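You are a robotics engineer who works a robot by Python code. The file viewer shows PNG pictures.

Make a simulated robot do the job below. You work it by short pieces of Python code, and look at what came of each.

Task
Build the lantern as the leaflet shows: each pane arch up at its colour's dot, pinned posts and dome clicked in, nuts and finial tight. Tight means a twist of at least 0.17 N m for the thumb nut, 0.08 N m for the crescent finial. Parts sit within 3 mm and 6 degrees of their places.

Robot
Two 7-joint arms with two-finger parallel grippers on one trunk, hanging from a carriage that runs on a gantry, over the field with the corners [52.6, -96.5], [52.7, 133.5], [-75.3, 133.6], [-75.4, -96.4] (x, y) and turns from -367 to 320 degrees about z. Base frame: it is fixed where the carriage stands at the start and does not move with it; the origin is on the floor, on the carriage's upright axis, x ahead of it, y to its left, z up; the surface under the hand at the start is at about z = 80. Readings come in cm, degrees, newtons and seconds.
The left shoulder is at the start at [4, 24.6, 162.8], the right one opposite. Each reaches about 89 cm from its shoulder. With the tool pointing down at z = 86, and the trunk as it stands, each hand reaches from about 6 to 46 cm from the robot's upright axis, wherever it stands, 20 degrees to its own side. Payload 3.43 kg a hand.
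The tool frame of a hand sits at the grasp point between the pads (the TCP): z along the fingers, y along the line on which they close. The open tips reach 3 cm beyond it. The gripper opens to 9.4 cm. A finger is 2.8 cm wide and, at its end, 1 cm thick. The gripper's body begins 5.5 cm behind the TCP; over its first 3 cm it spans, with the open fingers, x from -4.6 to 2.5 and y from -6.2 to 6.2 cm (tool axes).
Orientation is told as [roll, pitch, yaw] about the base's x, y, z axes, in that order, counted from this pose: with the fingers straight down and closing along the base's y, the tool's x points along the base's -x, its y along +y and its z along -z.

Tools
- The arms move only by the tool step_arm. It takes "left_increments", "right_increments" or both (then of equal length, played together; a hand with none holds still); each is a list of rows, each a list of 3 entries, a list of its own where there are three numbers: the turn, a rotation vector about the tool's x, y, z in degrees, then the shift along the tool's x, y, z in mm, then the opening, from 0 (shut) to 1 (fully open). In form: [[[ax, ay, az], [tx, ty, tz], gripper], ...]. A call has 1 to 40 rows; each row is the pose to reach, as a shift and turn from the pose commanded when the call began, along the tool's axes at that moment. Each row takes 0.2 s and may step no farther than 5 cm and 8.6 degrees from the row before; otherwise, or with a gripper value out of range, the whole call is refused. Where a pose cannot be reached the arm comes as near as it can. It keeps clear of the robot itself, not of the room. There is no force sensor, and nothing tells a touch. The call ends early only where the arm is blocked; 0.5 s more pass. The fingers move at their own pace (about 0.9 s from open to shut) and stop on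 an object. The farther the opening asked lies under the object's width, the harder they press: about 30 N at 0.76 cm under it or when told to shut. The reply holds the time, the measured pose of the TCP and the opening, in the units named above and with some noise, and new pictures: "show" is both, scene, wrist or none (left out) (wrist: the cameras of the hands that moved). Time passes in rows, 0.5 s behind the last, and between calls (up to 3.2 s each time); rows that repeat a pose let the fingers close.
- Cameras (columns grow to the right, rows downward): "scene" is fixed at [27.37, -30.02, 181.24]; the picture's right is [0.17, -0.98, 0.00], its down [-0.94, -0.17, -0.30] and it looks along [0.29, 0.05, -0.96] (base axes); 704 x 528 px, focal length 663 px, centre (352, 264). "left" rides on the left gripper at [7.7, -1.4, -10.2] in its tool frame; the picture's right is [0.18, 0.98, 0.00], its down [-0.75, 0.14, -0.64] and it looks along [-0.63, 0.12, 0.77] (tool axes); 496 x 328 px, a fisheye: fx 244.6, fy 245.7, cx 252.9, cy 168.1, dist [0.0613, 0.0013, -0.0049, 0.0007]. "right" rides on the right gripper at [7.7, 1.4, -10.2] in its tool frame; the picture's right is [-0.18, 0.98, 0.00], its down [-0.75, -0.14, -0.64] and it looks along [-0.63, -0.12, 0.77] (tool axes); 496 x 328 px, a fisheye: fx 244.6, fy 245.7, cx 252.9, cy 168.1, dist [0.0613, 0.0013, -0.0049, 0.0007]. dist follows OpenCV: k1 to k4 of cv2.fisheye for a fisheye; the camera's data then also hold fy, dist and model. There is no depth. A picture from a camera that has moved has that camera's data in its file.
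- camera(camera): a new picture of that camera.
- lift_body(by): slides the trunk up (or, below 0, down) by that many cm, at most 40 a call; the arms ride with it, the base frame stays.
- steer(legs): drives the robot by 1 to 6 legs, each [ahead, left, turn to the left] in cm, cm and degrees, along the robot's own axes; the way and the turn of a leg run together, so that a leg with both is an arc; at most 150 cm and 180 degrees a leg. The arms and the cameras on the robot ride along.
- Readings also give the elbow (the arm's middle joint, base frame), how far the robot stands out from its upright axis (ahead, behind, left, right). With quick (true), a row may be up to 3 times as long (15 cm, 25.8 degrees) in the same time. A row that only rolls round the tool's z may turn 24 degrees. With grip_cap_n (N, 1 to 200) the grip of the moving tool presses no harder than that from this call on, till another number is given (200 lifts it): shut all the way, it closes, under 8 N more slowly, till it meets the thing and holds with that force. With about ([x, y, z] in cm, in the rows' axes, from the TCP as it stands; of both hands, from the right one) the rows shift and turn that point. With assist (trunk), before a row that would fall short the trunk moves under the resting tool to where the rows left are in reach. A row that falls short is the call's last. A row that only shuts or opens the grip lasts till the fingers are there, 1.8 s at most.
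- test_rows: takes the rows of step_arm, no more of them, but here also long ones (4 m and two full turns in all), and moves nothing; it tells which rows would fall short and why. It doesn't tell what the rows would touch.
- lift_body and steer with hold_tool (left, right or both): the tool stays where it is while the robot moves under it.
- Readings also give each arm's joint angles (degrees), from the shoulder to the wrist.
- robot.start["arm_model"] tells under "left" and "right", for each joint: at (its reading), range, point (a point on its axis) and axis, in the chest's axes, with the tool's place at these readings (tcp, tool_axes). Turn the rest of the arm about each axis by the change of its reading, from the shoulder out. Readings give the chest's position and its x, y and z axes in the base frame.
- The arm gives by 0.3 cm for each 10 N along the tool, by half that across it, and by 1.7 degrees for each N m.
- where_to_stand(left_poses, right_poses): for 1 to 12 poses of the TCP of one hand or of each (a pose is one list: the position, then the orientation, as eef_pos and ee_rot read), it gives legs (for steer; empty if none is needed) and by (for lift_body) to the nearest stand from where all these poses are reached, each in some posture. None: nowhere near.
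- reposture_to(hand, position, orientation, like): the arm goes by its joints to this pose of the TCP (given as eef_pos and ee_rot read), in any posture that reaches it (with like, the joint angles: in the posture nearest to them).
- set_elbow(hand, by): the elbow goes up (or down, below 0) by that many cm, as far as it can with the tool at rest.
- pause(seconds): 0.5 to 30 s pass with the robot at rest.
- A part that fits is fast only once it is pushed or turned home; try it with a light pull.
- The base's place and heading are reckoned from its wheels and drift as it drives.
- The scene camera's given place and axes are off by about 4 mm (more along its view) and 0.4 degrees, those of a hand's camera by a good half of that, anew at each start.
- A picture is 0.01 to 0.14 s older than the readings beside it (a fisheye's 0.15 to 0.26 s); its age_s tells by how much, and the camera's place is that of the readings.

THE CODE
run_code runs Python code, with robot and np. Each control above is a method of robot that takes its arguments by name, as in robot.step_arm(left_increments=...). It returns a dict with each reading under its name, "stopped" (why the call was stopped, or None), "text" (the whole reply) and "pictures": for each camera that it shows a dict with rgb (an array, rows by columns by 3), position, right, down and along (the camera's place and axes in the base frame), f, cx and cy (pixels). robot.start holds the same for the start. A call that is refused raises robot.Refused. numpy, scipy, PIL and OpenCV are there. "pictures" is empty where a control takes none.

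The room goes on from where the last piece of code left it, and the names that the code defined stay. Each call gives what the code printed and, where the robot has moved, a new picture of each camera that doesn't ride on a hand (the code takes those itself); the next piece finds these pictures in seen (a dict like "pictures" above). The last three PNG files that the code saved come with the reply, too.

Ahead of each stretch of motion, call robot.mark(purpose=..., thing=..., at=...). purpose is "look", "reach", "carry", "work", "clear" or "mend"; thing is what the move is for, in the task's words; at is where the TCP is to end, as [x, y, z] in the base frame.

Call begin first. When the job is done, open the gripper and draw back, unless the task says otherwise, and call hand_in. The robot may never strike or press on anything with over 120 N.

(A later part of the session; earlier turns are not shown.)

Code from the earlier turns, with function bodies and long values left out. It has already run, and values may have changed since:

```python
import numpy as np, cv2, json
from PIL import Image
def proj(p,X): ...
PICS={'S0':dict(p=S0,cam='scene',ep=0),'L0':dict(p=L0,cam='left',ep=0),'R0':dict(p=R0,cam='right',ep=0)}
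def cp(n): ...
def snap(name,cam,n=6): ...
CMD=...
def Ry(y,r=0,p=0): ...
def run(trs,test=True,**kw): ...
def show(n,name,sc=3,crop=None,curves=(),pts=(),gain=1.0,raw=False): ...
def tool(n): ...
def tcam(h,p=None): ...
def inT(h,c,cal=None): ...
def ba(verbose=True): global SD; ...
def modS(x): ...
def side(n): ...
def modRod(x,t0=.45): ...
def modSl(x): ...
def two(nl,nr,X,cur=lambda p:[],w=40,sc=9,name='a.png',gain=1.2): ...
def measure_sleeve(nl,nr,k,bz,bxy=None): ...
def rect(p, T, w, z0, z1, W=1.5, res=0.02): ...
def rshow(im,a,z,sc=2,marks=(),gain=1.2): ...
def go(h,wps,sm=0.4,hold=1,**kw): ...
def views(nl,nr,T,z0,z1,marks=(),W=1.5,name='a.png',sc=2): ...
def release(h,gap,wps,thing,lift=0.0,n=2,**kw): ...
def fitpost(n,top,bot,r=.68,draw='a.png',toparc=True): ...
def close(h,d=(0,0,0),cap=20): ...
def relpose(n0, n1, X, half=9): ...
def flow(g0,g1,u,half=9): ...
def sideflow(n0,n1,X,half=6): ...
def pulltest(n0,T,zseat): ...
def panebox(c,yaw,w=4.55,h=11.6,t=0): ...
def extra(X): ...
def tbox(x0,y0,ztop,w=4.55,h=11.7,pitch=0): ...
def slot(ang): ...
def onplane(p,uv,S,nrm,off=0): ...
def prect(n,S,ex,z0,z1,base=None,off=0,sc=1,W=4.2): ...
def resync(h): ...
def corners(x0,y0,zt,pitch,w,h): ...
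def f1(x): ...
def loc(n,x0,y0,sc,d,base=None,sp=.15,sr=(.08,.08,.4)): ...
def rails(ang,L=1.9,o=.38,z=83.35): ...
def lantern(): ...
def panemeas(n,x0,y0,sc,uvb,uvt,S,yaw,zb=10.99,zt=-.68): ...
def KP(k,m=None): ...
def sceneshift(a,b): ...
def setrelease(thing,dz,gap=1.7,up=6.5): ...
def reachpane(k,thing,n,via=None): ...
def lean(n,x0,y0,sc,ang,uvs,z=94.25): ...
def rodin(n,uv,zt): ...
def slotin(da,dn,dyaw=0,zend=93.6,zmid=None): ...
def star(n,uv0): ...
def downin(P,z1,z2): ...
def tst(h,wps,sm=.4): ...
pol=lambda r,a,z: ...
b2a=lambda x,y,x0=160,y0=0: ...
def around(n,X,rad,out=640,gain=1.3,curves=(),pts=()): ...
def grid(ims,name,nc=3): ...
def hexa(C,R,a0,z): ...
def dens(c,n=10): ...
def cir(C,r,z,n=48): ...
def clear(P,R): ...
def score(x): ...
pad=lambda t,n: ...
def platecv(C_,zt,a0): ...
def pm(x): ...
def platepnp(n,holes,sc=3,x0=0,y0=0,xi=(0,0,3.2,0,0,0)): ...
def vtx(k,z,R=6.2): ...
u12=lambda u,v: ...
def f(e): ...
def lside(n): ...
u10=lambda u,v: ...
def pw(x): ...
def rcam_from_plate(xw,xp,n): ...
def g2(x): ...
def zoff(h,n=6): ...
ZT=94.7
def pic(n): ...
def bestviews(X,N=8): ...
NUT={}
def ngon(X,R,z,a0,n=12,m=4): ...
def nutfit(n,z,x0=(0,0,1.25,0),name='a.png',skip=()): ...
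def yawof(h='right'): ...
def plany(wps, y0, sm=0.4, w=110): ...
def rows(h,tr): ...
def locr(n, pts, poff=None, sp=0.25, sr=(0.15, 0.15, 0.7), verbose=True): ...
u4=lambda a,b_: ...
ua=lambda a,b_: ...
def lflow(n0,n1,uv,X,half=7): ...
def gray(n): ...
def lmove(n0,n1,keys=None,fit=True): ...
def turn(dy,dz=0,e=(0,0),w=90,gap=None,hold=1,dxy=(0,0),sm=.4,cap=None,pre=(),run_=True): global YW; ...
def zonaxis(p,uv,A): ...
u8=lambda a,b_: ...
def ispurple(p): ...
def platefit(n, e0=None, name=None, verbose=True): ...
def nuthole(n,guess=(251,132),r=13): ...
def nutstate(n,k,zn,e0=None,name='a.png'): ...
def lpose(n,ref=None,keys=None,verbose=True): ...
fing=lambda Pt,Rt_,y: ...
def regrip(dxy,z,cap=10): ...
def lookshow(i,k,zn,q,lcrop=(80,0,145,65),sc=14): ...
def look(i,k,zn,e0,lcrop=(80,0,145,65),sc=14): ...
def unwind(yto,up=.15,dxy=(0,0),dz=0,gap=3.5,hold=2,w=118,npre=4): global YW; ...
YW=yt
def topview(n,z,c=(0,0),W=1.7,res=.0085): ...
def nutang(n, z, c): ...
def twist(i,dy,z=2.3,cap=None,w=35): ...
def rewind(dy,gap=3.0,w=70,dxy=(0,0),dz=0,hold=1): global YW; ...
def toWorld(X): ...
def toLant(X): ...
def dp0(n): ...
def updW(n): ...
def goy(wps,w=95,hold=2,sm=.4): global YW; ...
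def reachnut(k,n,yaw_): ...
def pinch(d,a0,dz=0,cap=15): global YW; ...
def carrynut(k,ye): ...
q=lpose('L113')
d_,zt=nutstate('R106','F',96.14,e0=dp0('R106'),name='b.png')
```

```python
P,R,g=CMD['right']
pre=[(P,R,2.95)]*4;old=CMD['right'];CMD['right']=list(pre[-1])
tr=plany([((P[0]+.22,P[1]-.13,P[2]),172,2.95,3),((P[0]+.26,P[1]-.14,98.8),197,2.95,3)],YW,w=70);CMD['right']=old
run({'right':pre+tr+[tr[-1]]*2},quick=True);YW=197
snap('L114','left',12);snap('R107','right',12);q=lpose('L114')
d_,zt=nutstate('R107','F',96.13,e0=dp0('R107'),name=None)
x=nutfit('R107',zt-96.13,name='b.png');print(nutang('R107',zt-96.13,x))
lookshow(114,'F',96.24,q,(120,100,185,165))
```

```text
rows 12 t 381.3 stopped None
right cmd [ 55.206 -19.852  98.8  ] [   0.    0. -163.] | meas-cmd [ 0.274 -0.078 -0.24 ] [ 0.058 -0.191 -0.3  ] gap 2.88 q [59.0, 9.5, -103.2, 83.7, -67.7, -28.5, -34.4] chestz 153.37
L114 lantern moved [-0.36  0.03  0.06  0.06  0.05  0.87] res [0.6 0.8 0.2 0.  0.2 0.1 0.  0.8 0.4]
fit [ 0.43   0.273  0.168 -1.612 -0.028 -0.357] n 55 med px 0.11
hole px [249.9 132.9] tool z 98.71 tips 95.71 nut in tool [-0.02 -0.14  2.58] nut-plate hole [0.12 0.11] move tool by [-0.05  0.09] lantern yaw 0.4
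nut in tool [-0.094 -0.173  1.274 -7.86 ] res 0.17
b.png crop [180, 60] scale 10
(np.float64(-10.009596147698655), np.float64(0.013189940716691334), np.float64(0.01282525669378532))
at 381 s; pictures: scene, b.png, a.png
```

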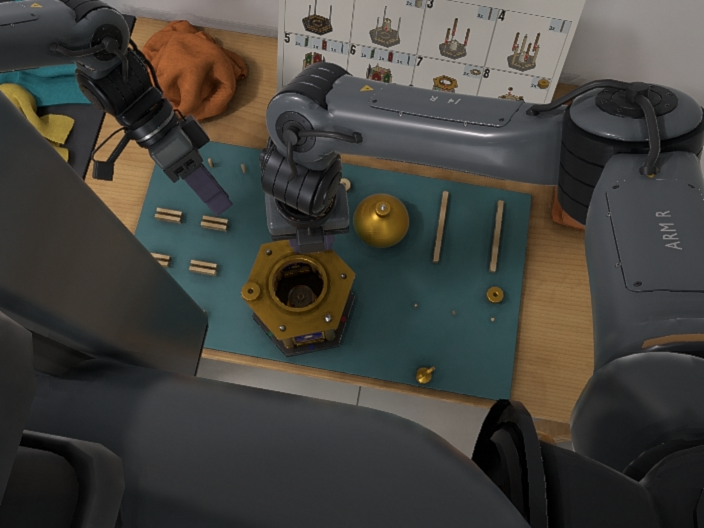

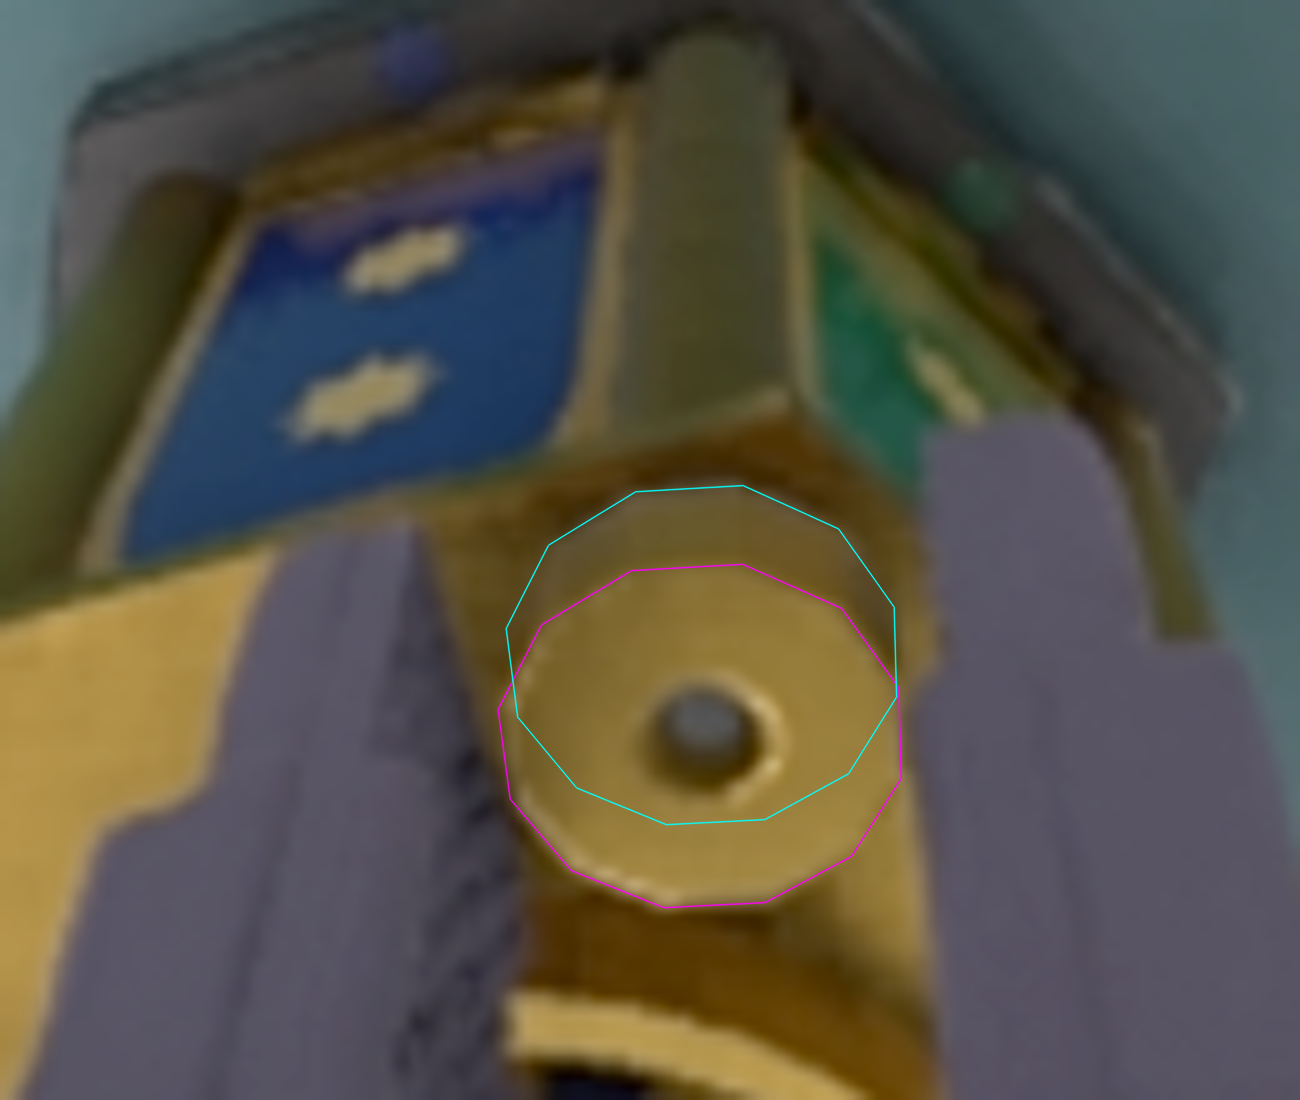

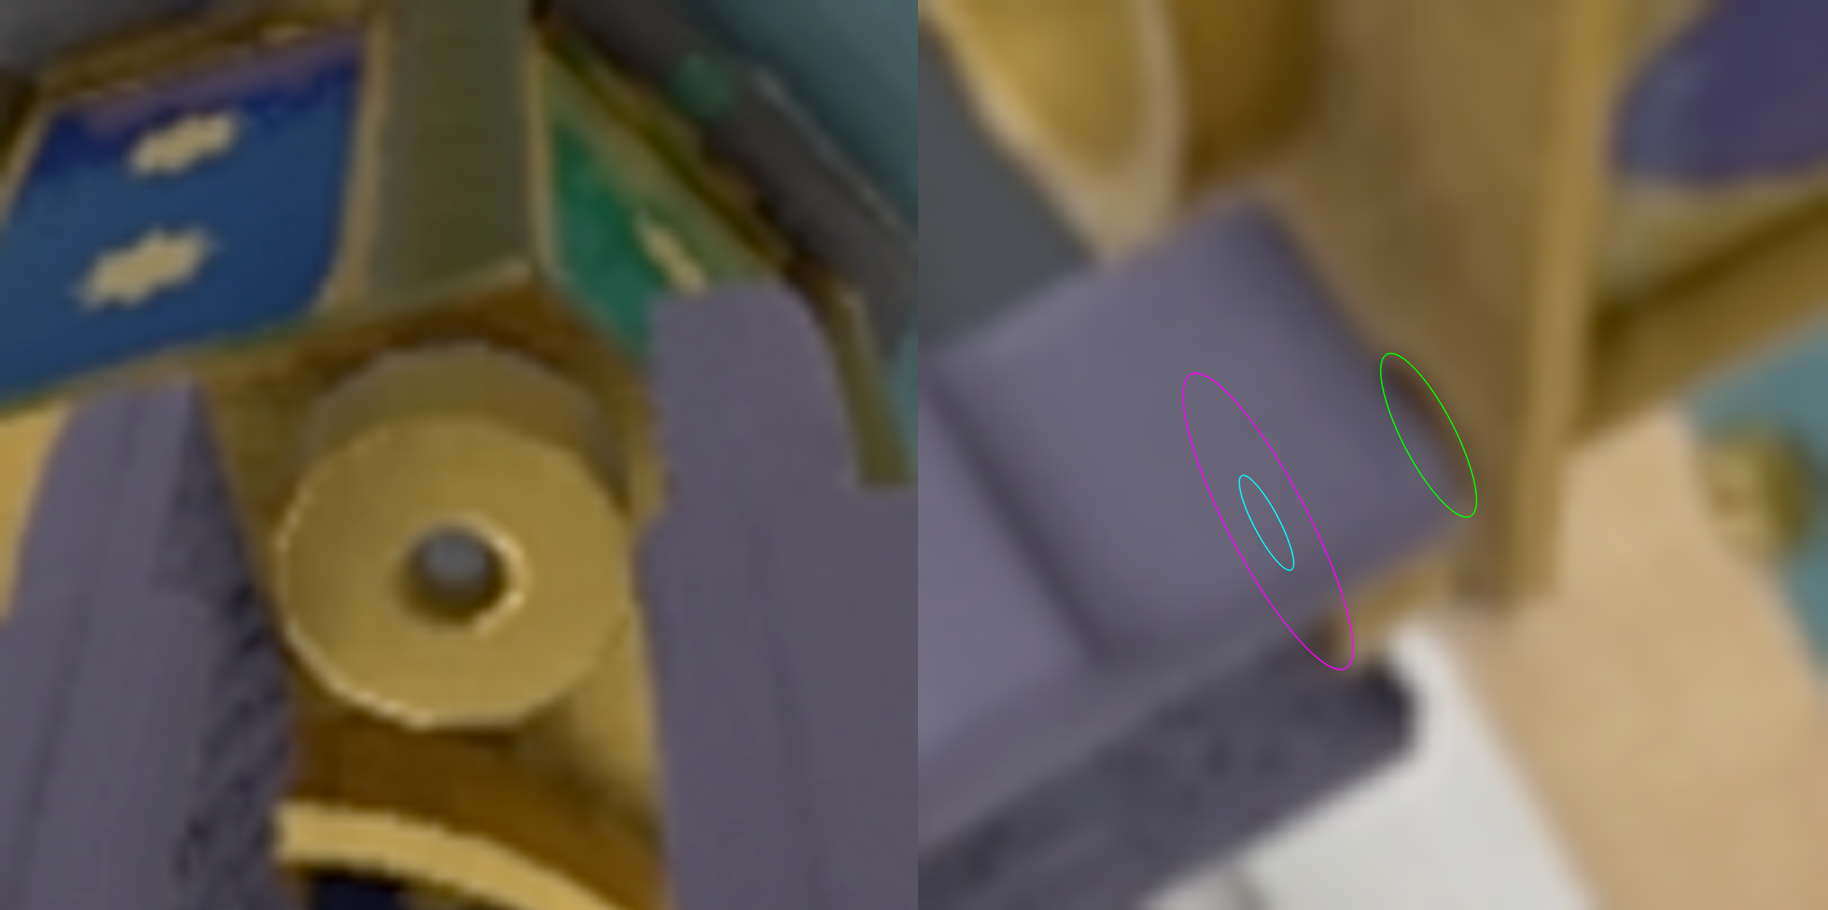

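```python
regrip((-.04,.1),98.78,cap=20)
snap('R108','right',12);x=nutfit('R108',2.3,name=None);print('nut room angle %.1f'%((YW-x[3])%30))
x=twist(116,-30,z=2.3)
```

```text
rows 2 t 382.3 stopped None
right cmd [ 55.166 -19.752  98.78 ] [   0.    0. -163.] | meas-cmd [ 0.094 -0.338 -0.22 ] [-0.038 -0.22  -0.3  ] gap 2.41 q [59.0, 9.5, -103.2, 84.0, -68.0, -28.7, -34.1] chestz 153.37
nut in tool [  0.303  -0.095   1.228 -10.663] res 0.20
nut room angle 27.7
rows 9 t 384.2 stopped None
right cmd [ 55.166 -19.752  98.78 ] [  0.   0. 167.] | meas-cmd [ 0.414 -0.268 -0.18 ] [-0.195  0.046 -0.3  ] gap 2.41 q [55.1, 10.1, -97.7, 82.3, -70.9, -32.0, -7.4] chestz 153.48
L116 lantern moved [-0.36  0.08  0.05  0.05  0.05  0.91] res [0.5 0.9 0.1 0.1 0.2 0.1 0.  2.3 0.7]
nut in tool [ 0.18  -0.077  1.228  8.284] res 0.18
nut room angle 8.7 / 6.7 (amp 0.006 sd 0.023)
at 384 s; pictures: scene
```

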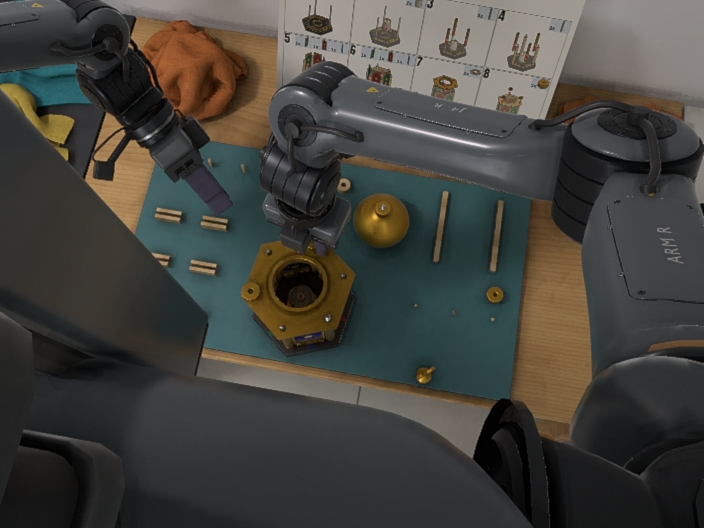

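```python
x=twist(117,-26,z=2.3)
a=[show(tcam('right',PICS[n]['p']),None,7,(205,85,295,170),gain=1.4) for n in('R108','R109','R110')];Image.fromarray(np.hstack(a)).save('a.png')
```

```text
rows 8 t 385.9 stopped None
right cmd [ 55.166 -19.752  98.78 ] [  0.   0. 141.] | meas-cmd [ 0.154 -0.018 -0.12 ] [ 0.063  0.078 -0.1  ] gap 2.26 q [51.3, 10.7, -92.2, 81.8, -73.4, -35.9, 15.7] chestz 153.48
L117 lantern moved [-0.31  0.08  0.06  0.06  0.01  0.96] res [0.4 0.9 0.1 0.  0.3 0.3 0.1 3.1 0.5]
nut in tool [ 0.367 -0.069  1.196 -8.242] res 0.33
nut room angle 29.2 / 24.4 (amp 0.031 sd 0.062)
at 386 s; pictures: scene, a.png
```

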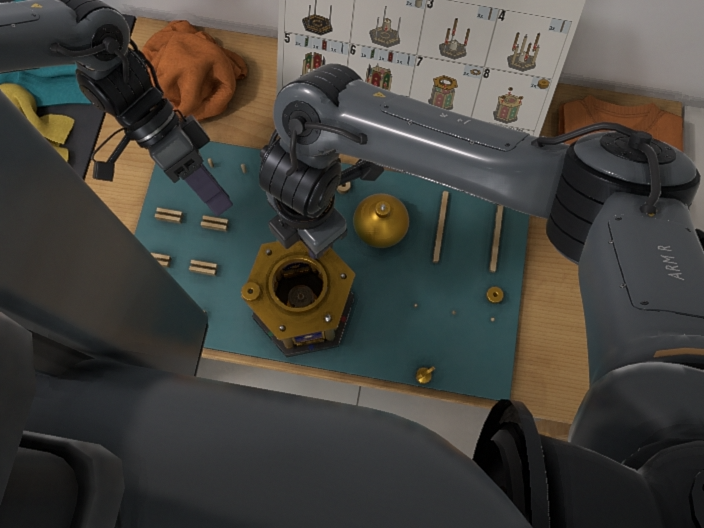

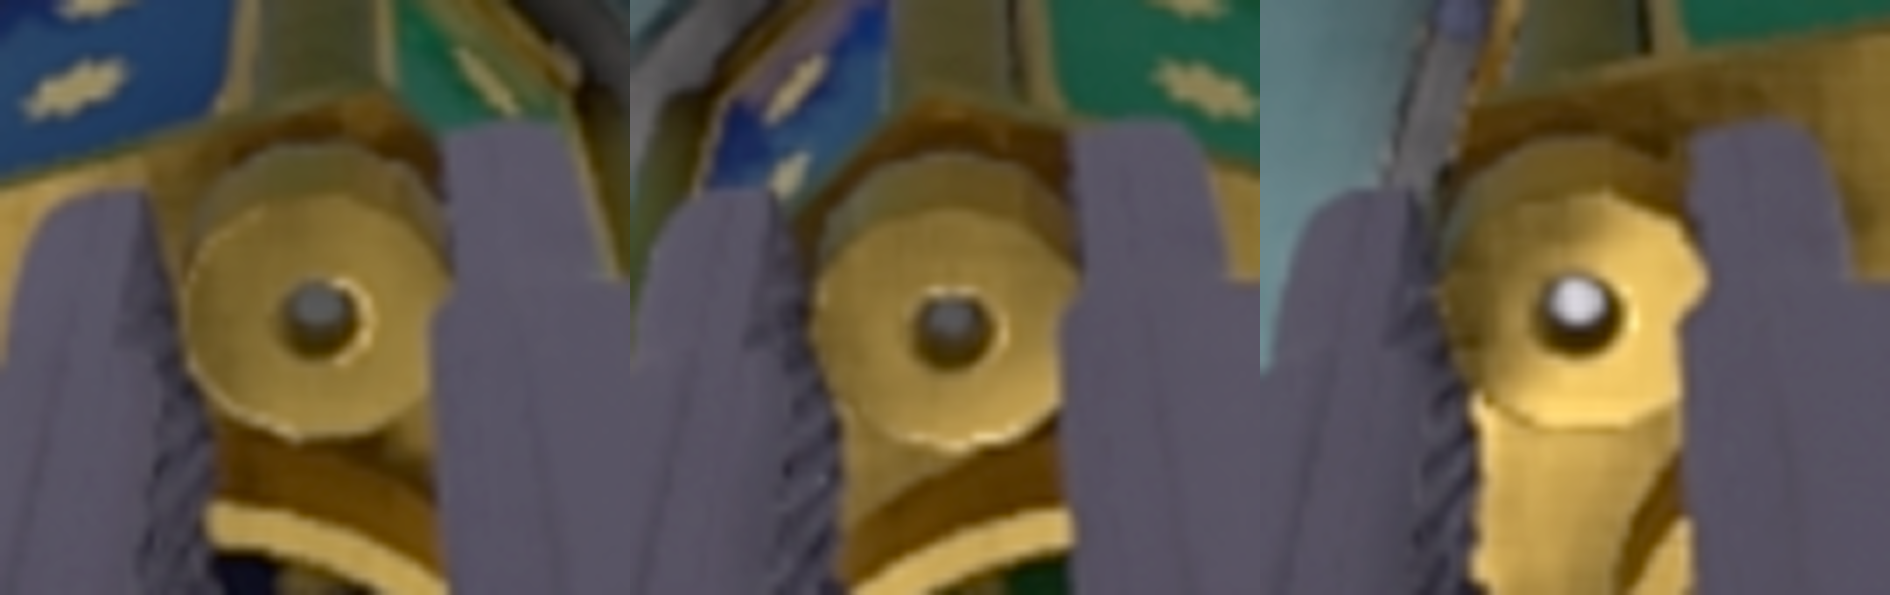

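```python
rewind(47,gap=2.95,dxy=(.08,-.12),hold=2)
snap('R111','right',12);x=nutfit('R111',2.3,name='b.png');a0,amp,sd=nutang('R111',2.3,x);print('nut room angle %.1f / %.1f'%((YW-x[3])%30,(YW-a0)%30),amp,sd)
```

```text
rows 12 t 388.7 stopped None
right cmd [ 55.246 -19.872  98.78 ] [   0.    0. -172.] | meas-cmd [ 0.274 -0.028 -0.19 ] [-0.198 -0.028  0.2  ] gap 2.96 q [57.7, 9.6, -101.4, 83.2, -68.9, -29.6, -26.7] chestz 153.48
nut in tool [ 0.235 -0.025  1.226  9.888] res 0.15
b.png crop [180, 60] scale 10
nut room angle 28.1 / 26.2 0.019242422604590224 0.02508022604270399
at 389 s; pictures: scene, b.png
```

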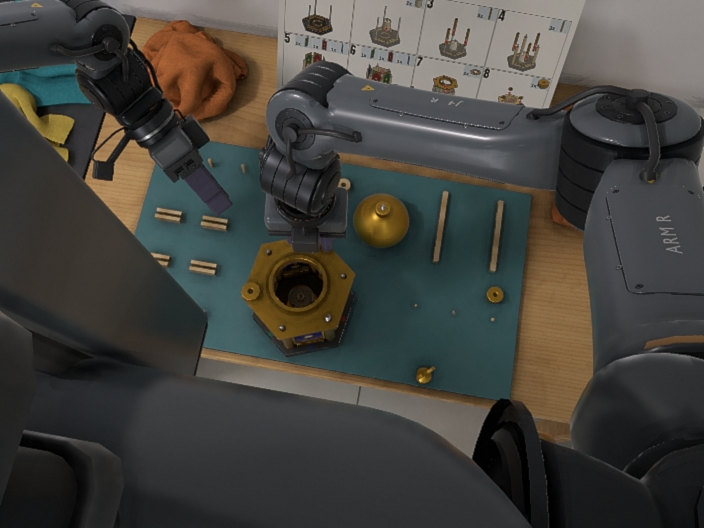

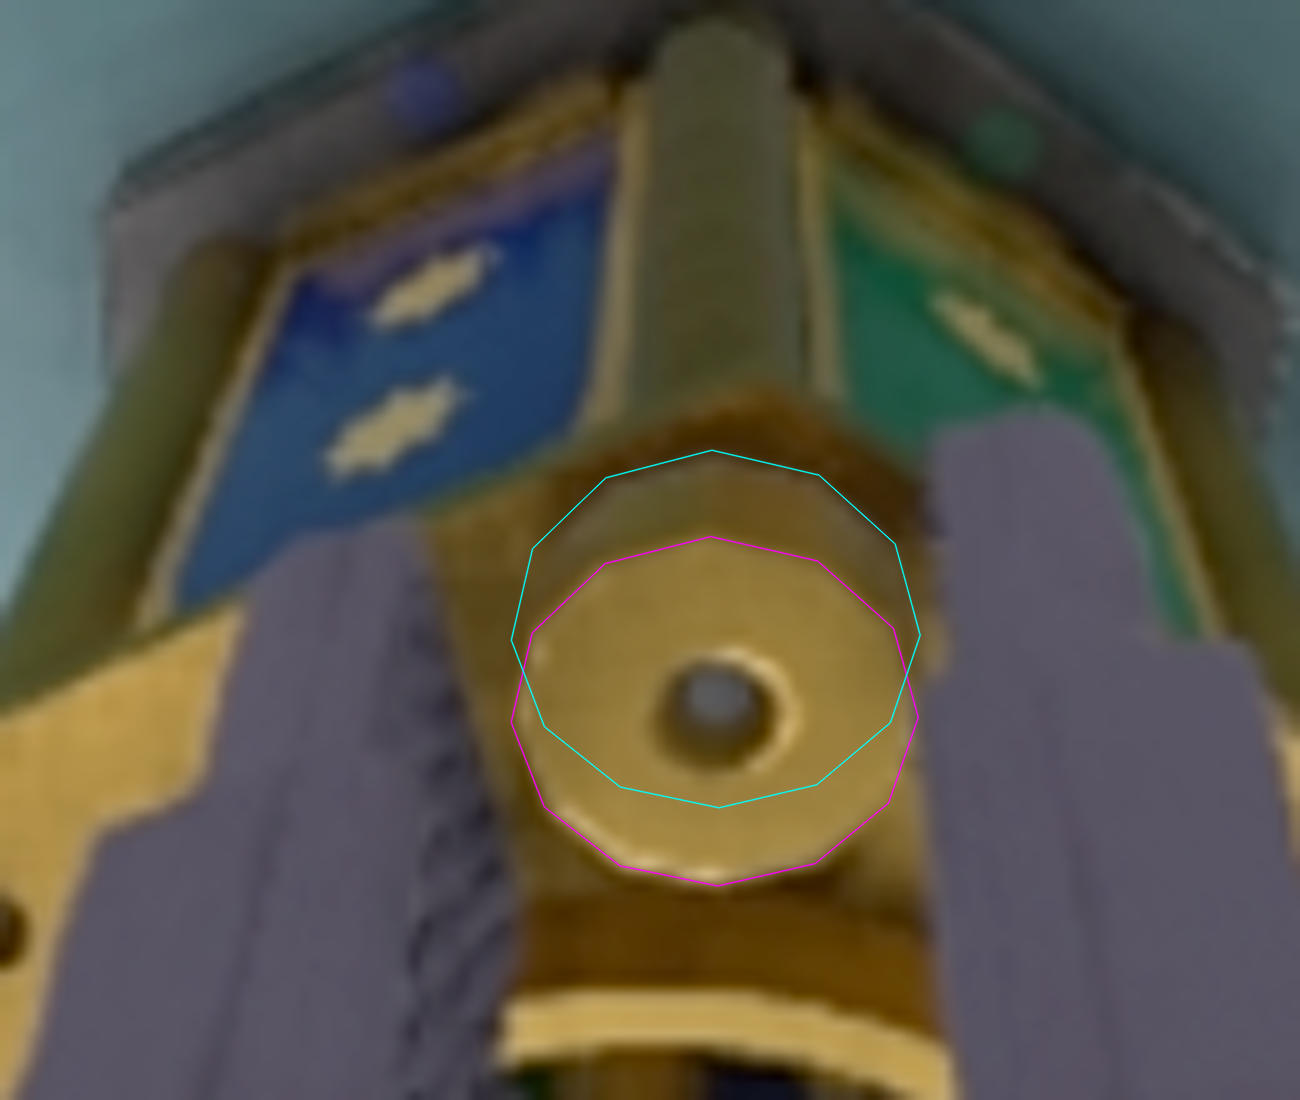

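```python
regrip((.08,.02),98.78,cap=20)
x=twist(119,-25,z=2.3)
show(tcam('right',PICS['R112']['p']),'a.png',9,(205,85,295,170),[ngon(x,x[2],2.3,x[3])],gain=1.4);
```

```text
rows 2 t 390.0 stopped None
right cmd [ 55.326 -19.852  98.78 ] [   0.    0. -172.] | meas-cmd [ 0.154 -0.098 -0.31 ] [-0.184 -0.127  0.1  ] gap 2.26 q [57.6, 9.6, -101.4, 82.9, -68.7, -29.6, -26.9] chestz 153.48
rows 8 t 391.6 stopped None
right cmd [ 55.326 -19.852  98.78 ] [  0.   0. 163.] | meas-cmd [ 0.304 -0.058 -0.15 ] [-0.345 -0.104  0.299] gap 2.27 q [54.1, 10.2, -96.2, 81.9, -71.6, -33.1, -5.0] chestz 153.48
L119 lantern moved [-0.37  0.08  0.05  0.04  0.03  0.84] res [0.6 0.9 0.1 0.1 0.2 0.2 0.  2.2 0.6]
nut in tool [-0.028 -0.084  1.225  2.803] res 0.25
nut room angle 10.2 / 11.2 (amp 0.029 sd 0.053)
a.png crop [205, 85] scale 9
at 392 s; pictures: scene, a.png
```

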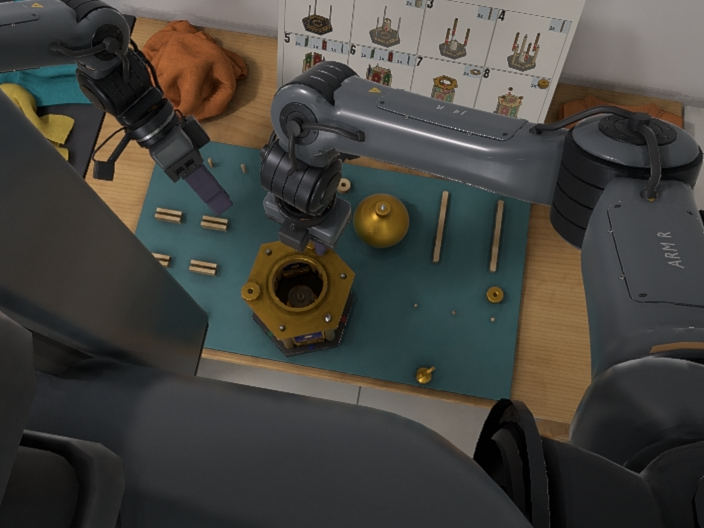

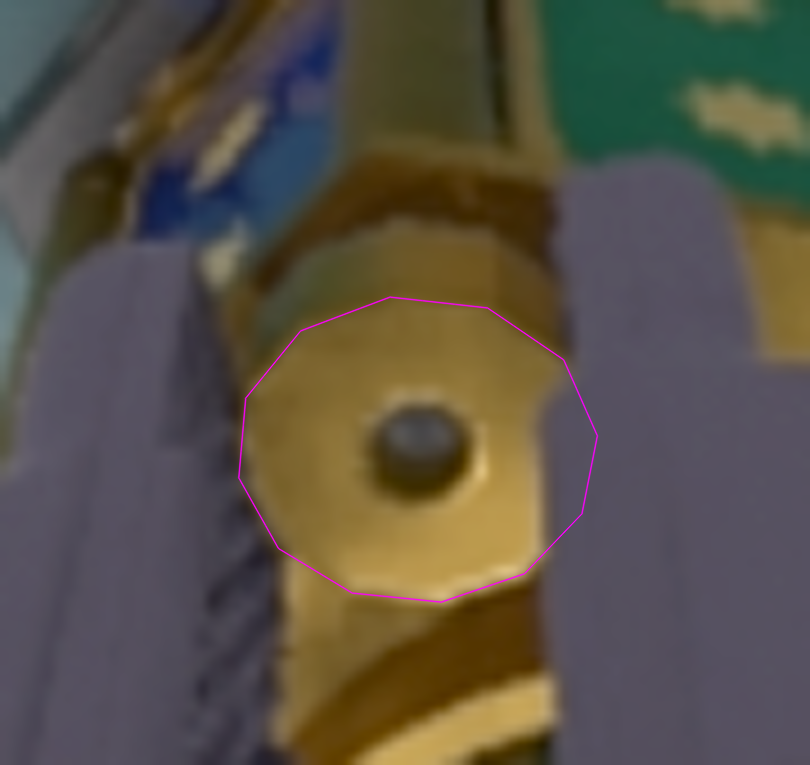

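```python
x=twist(120,-22,z=2.3)
show(tcam('right',PICS['R113']['p']),'a.png',9,(205,85,295,170),[ngon(x,x[2],2.3,x[3])],gain=1.4);
```

```text
rows 8 t 393.3 stopped None
right cmd [ 55.326 -19.852  98.78 ] [  0.   0. 141.] | meas-cmd [ 0.214 -0.138 -0.28 ] [-0.015  0.141 -0.1  ] gap 2.38 q [51.6, 11.0, -92.5, 81.8, -73.2, -35.4, 15.6] chestz 153.45
L120 lantern moved [-0.35  0.03  0.05  0.06  0.07  0.98] res [0.5 1.1 0.2 0.  0.2 0.1 0.  3.3 0.3]
nut in tool [ 0.139 -0.078  1.2   11.336] res 0.37
nut room angle 9.7 / 23.9 (amp 0.017 sd 0.048)
a.png crop [205, 85] scale 9
at 393 s; pictures: scene, a.png
```

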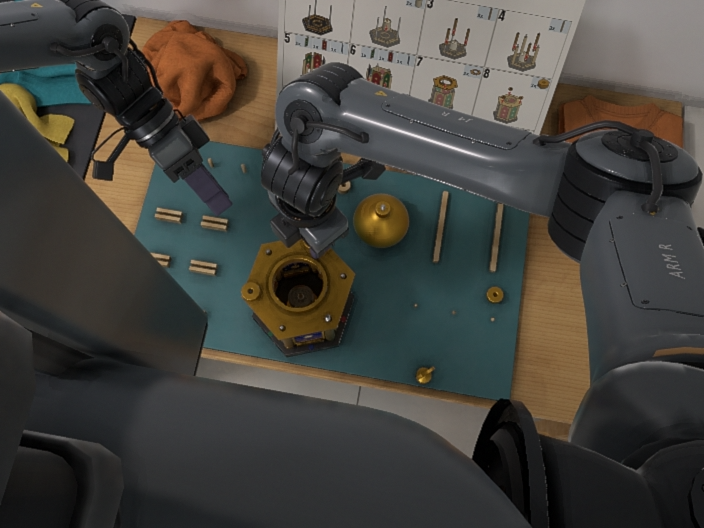

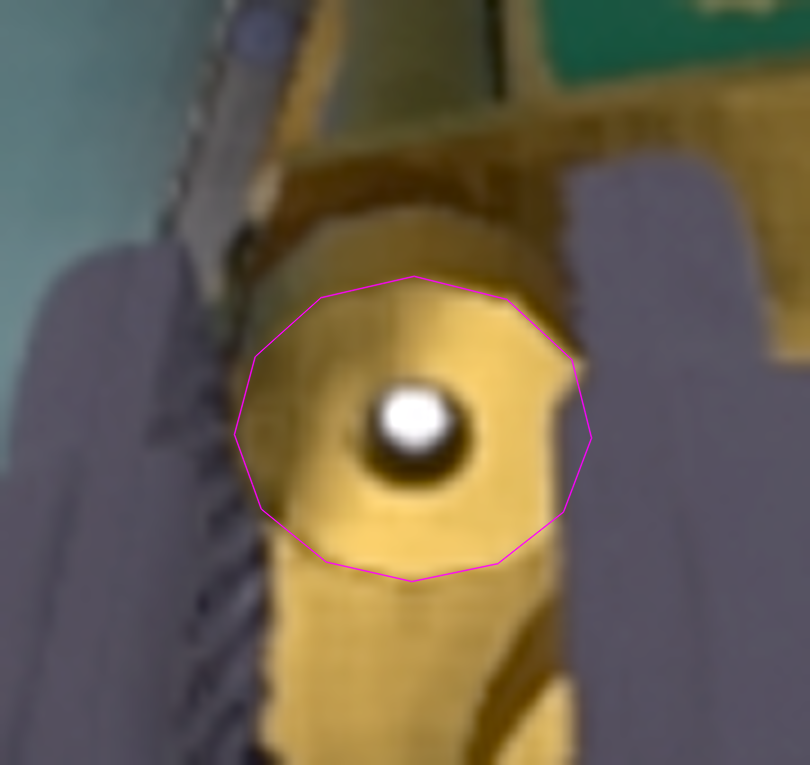

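```python
P,R,g=CMD['right'];X=NUT['nutA'];print(X);G=np.array([X[0]-.08,X[1],85.05])
robot.mark(purpose='clear',thing='thumb nut',at=[P[0],P[1],101.5])
pre=[(P,R,2.9)]*4;old=CMD['right'];CMD['right']=list(pre[-1])
tr=plany([((P[0],P[1],101.),YW+2,None,7),((P[0]+.1,P[1]-2,102.2),YW+6,3.3,10)],YW,w=60,sm=.2);CMD['right']=old
# one flowing path: up, over the plate's edge and down to the nut
CMD['right']=list(pre[-1])
tr=plany([((P[0],P[1],101.),YW+1,None,7),((P[0]+.2,-24,102.),YW+10,3.4,14),((P[0]+.4,-33,101.),YW+25,3.9,17),((G[0],G[1]+.7,92),187,None,17),((G[0],G[1],87.5),190,None,11),(G,None,None,5)],YW,w=95);CMD['right']=old
run({'right':pre+tr[:2]},quick=True) if False else None
robot.mark(purpose='reach',thing='thumb nut',at=G.tolist())
run({'right':pre+tr+[tr[-1]]*2},quick=True);YW=190
snap('R114','right',10);x=nutfit('R114',2.45,name='a.png')
```

```text
[ 56.247 -47.753  82.325]
rows 24 t 398.5 stopped None
right cmd [ 56.167 -47.753  85.05 ] [   0.    0. -170.] | meas-cmd [ 0.193  0.063 -0.18 ] [ 0.052 -0.296 -0.2  ] gap 3.93 q [51.3, 36.5, -114.6, 73.0, -35.0, -16.7, -64.5] chestz 153.45
nut in tool [ 0.18  -0.163  1.245 12.37 ] res 0.11
a.png crop [180, 60] scale 10
at 399 s; pictures: scene, a.png
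```

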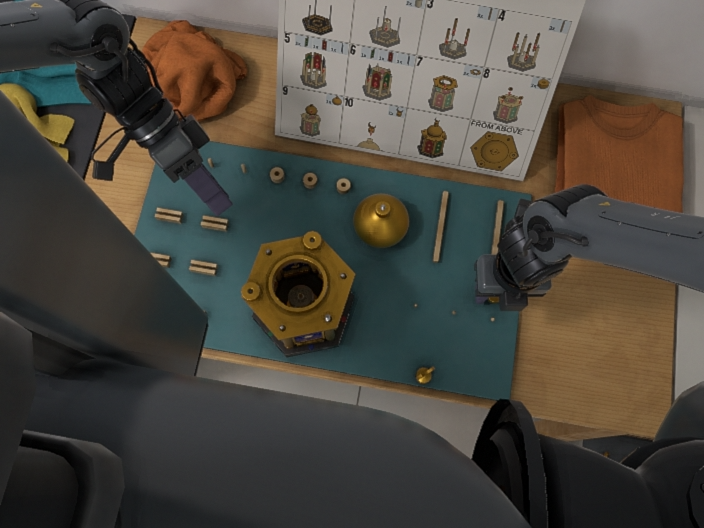

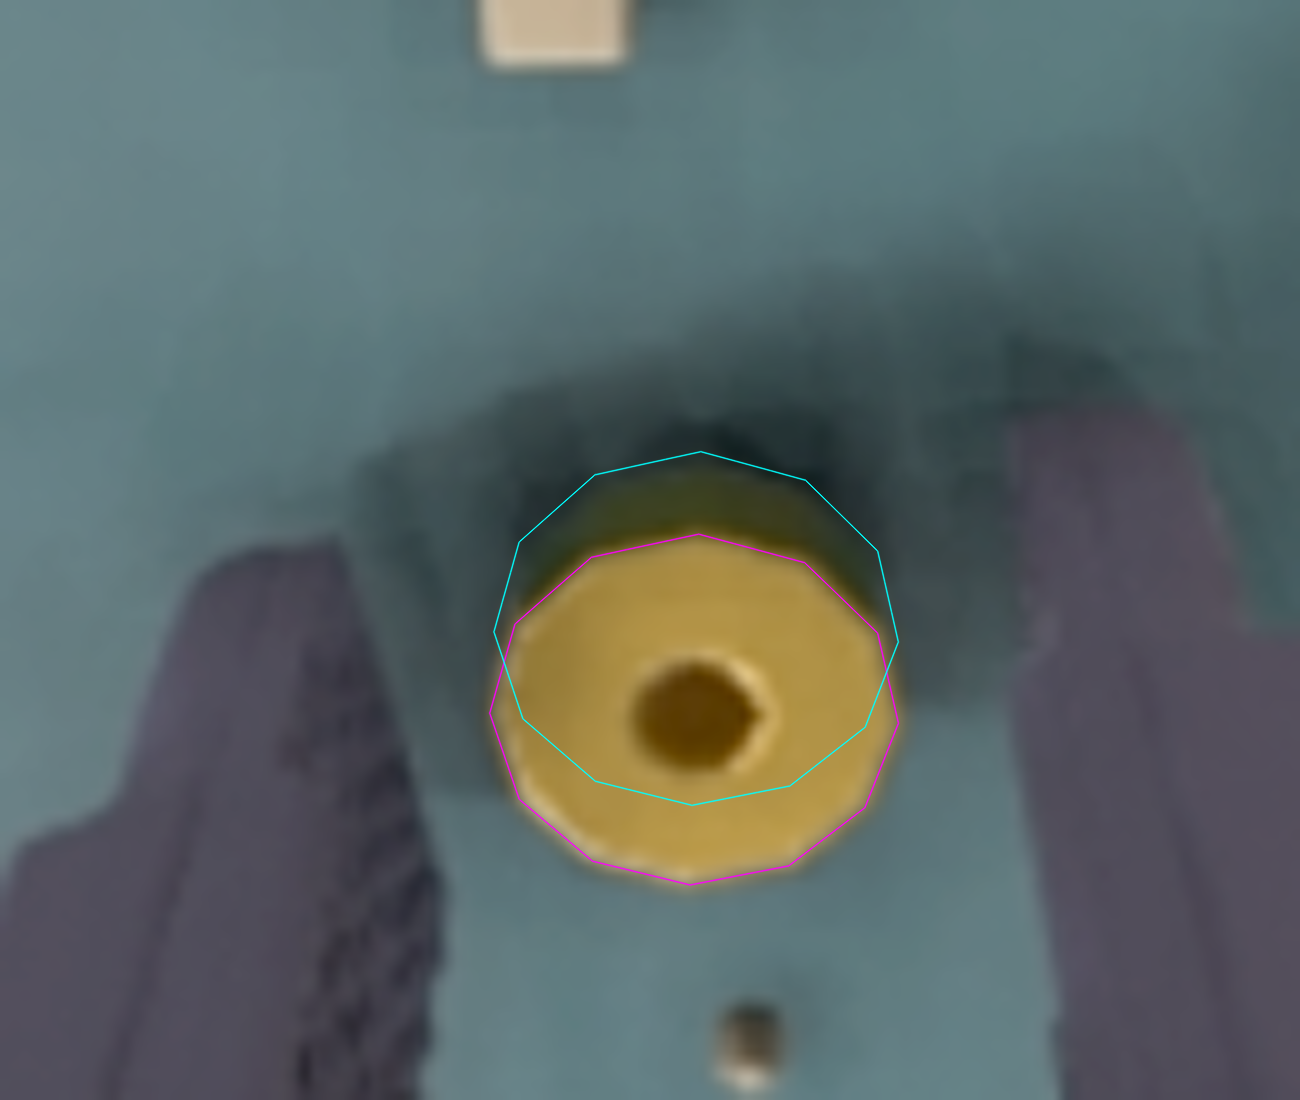

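```python
snap('S82','scene',10);snap('L121','left',16)
pinch((.14,-.12),12.4,dz=.05,cap=15)
snap('R115','right',10);x=nutfit('R115',2.55,name='a.png')
# where the third rod stands in the plate's hole
for n in('R99','R101','R103','R105'):
    q=cp(n);u=proj(q,vtx('R',95.85))[0];print(n,u.round(1))
ims=[]
for n in('R99','R101','R103','R105'):
    u=proj(cp(n),vtx('R',95.5))[0];c=(int(u[0])-13,int(u[1])-13,int(u[0])+14,int(u[1])+14)
    ims.append(show(n,None,18,c,[cir(vtx('R',0)+[.05,.12,0],.24,95.85),(cir(vtx('R',0),.4,ZT),1)],gain=1.3))
Image.fromarray(np.hstack(ims)).save('b.png')
```

```text
rows 3 t 400.2 stopped None
right cmd [ 56.284 -47.61   85.1  ] [   0.     0.  -167.4] | meas-cmd [ 0.126  0.01  -0.15 ] [ 0.055  0.217 -0.3  ] gap 2.31 q [51.8, 36.2, -115.2, 72.8, -35.5, -16.1, -66.4] chestz 153.45
nut in tool [ 0.136 -0.097  1.237 14.291] res 0.19
a.png crop [180, 60] scale 10
R99 [90.6 51.9]
R101 [98.2 53. ]
R103 [92.9 51.8]
R105 [95.7 49.9]
at 400 s; pictures: scene, a.png, b.png
```

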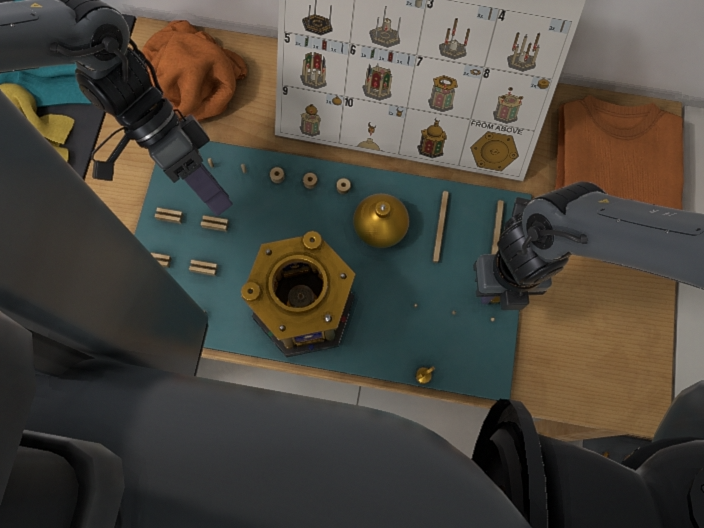

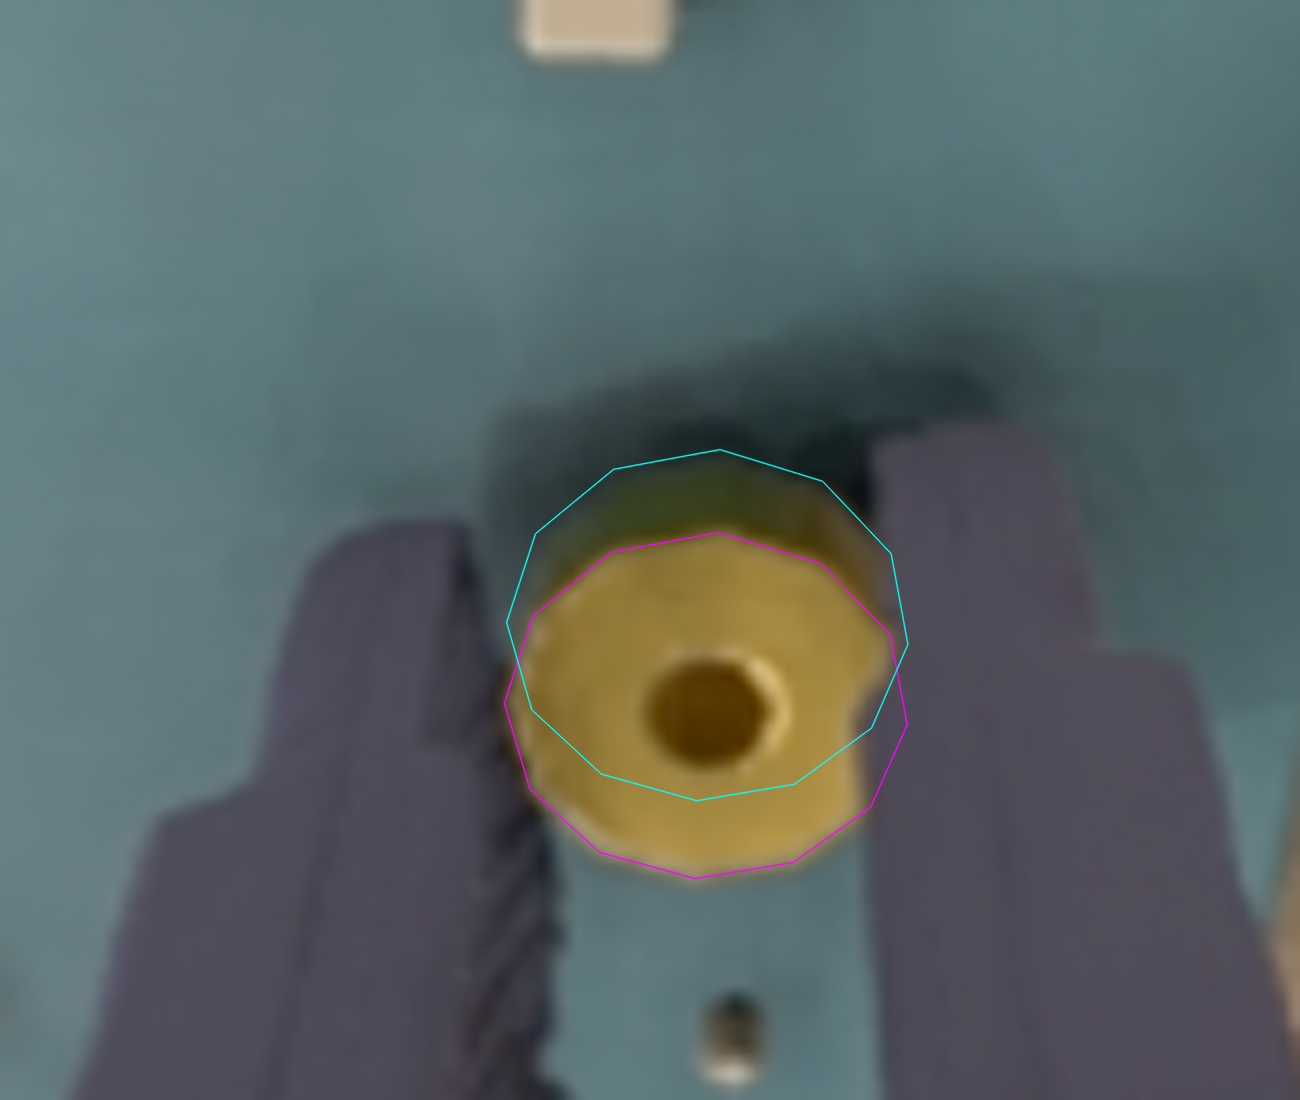

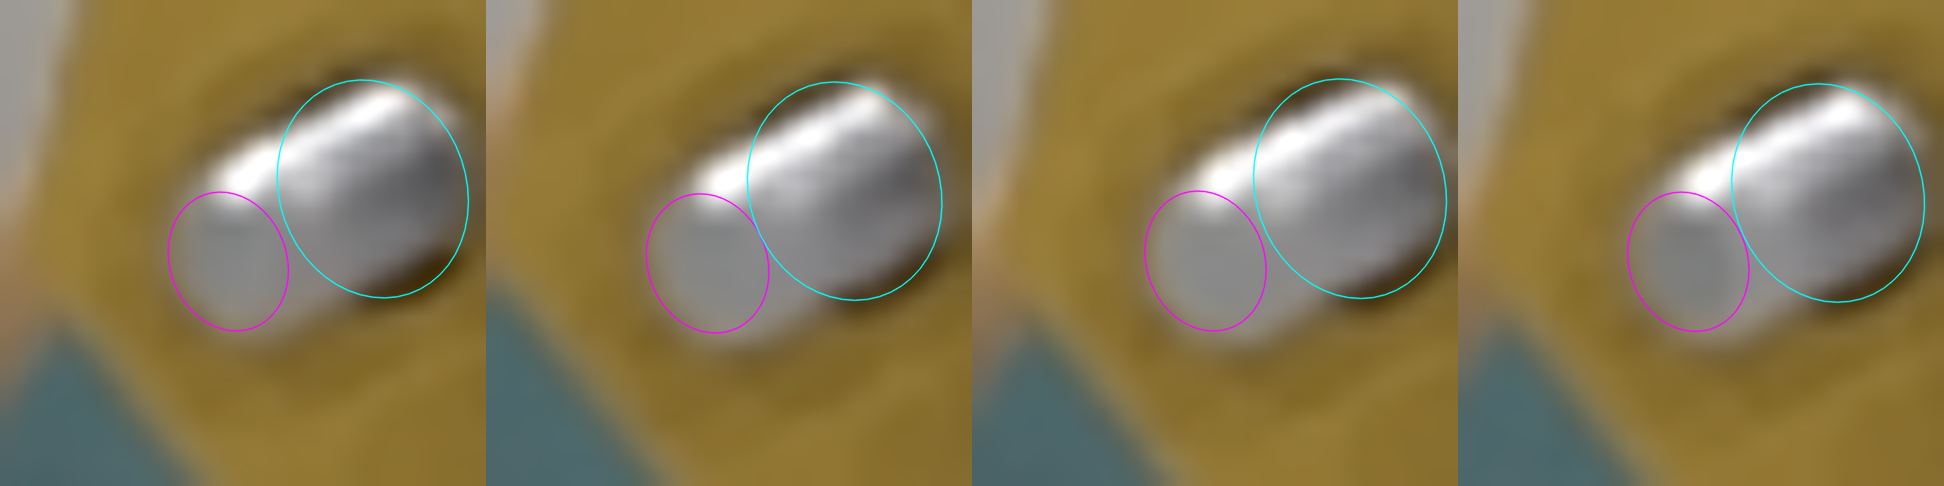

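```python
t_,th_=updW('R105');WL=dict(t=t_,th=th_)
T=toWorld(vtx('R',0)+[.05,.13,0]);ye=340;e_=Ry(ye)@[.136,-.097,0];Hn=np.array([T[0]-e_[0]-.2,T[1]-e_[1]+.03,100.45]);print(T,Hn)
P=CMD['right'][0];robot.mark(purpose='carry',thing='thumb nut',at=[Hn[0],Hn[1],99.4]);v=(Hn-P)*[1,1,0];v/=np.linalg.norm(v)
goy([(P+[0,0,2.5],None,None,7),(P+v*2+[0,0,10],YW+(ye-YW)*.35,None,15),(Hn-v*7+[0,0,1.6],YW+(ye-YW)*.75,None,15),(Hn-v*.7+[0,0,1.3],ye-4,None,12),(Hn,ye,None,3)],hold=2)
snap('R116','right',12);snap('L122','left',12);q=lpose('L122')
NUTSON=['L','F','R']
d_,zt=nutstate('R116','R',97.6,e0=dp0('R116'),name='b.png')
x=nutfit('R116',2.56,name=None);Pt,Rt_=tool('R116');Xn=Pt+Rt_@[x[0],x[1],2.56];print('nut',Xn,'- hole',Xn-vtx('R',0))
```

```text
R105 lantern t [-0.63 -0.09  0.11] th 0.33
[ 45.204 -23.8     0.   ] [ 45.165 -23.726 100.45 ]
rows 20 t 404.3 stopped None
right cmd [ 45.165 -23.726 100.45 ] [  0.   0. -20.] | meas-cmd [ 0.155  0.076 -0.22 ] [-0.035 -0.094 -0.4  ] gap 2.31 q [74.0, 6.2, -129.2, 107.3, -54.4, -26.8, -151.4] chestz 153.6
L122 lantern moved [-0.34  0.06  0.06  0.08  0.07  0.91] res [0.6 1.  0.2 0.  0.3 0.1 0.1 0.6 0.2]
fit [ 0.481  0.104  0.01   0.056 -0.082  0.392] n 195 med px 0.23
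b.png crop [0, 0] scale 4
hole px [250.4 129.4] tool z 100.17 tips 97.17 nut in tool [ 0.22 -0.06  2.57] nut-plate hole [-0.12  0.23] move tool by [-0.21  0.06] lantern yaw -0.4
nut in tool [ 0.117 -0.064  1.223 12.458] res 0.31
nut [ 45.733 -23.617  97.613] - hole [-0.025  0.199 97.613]
at 404 s; pictures: scene, b.png
```

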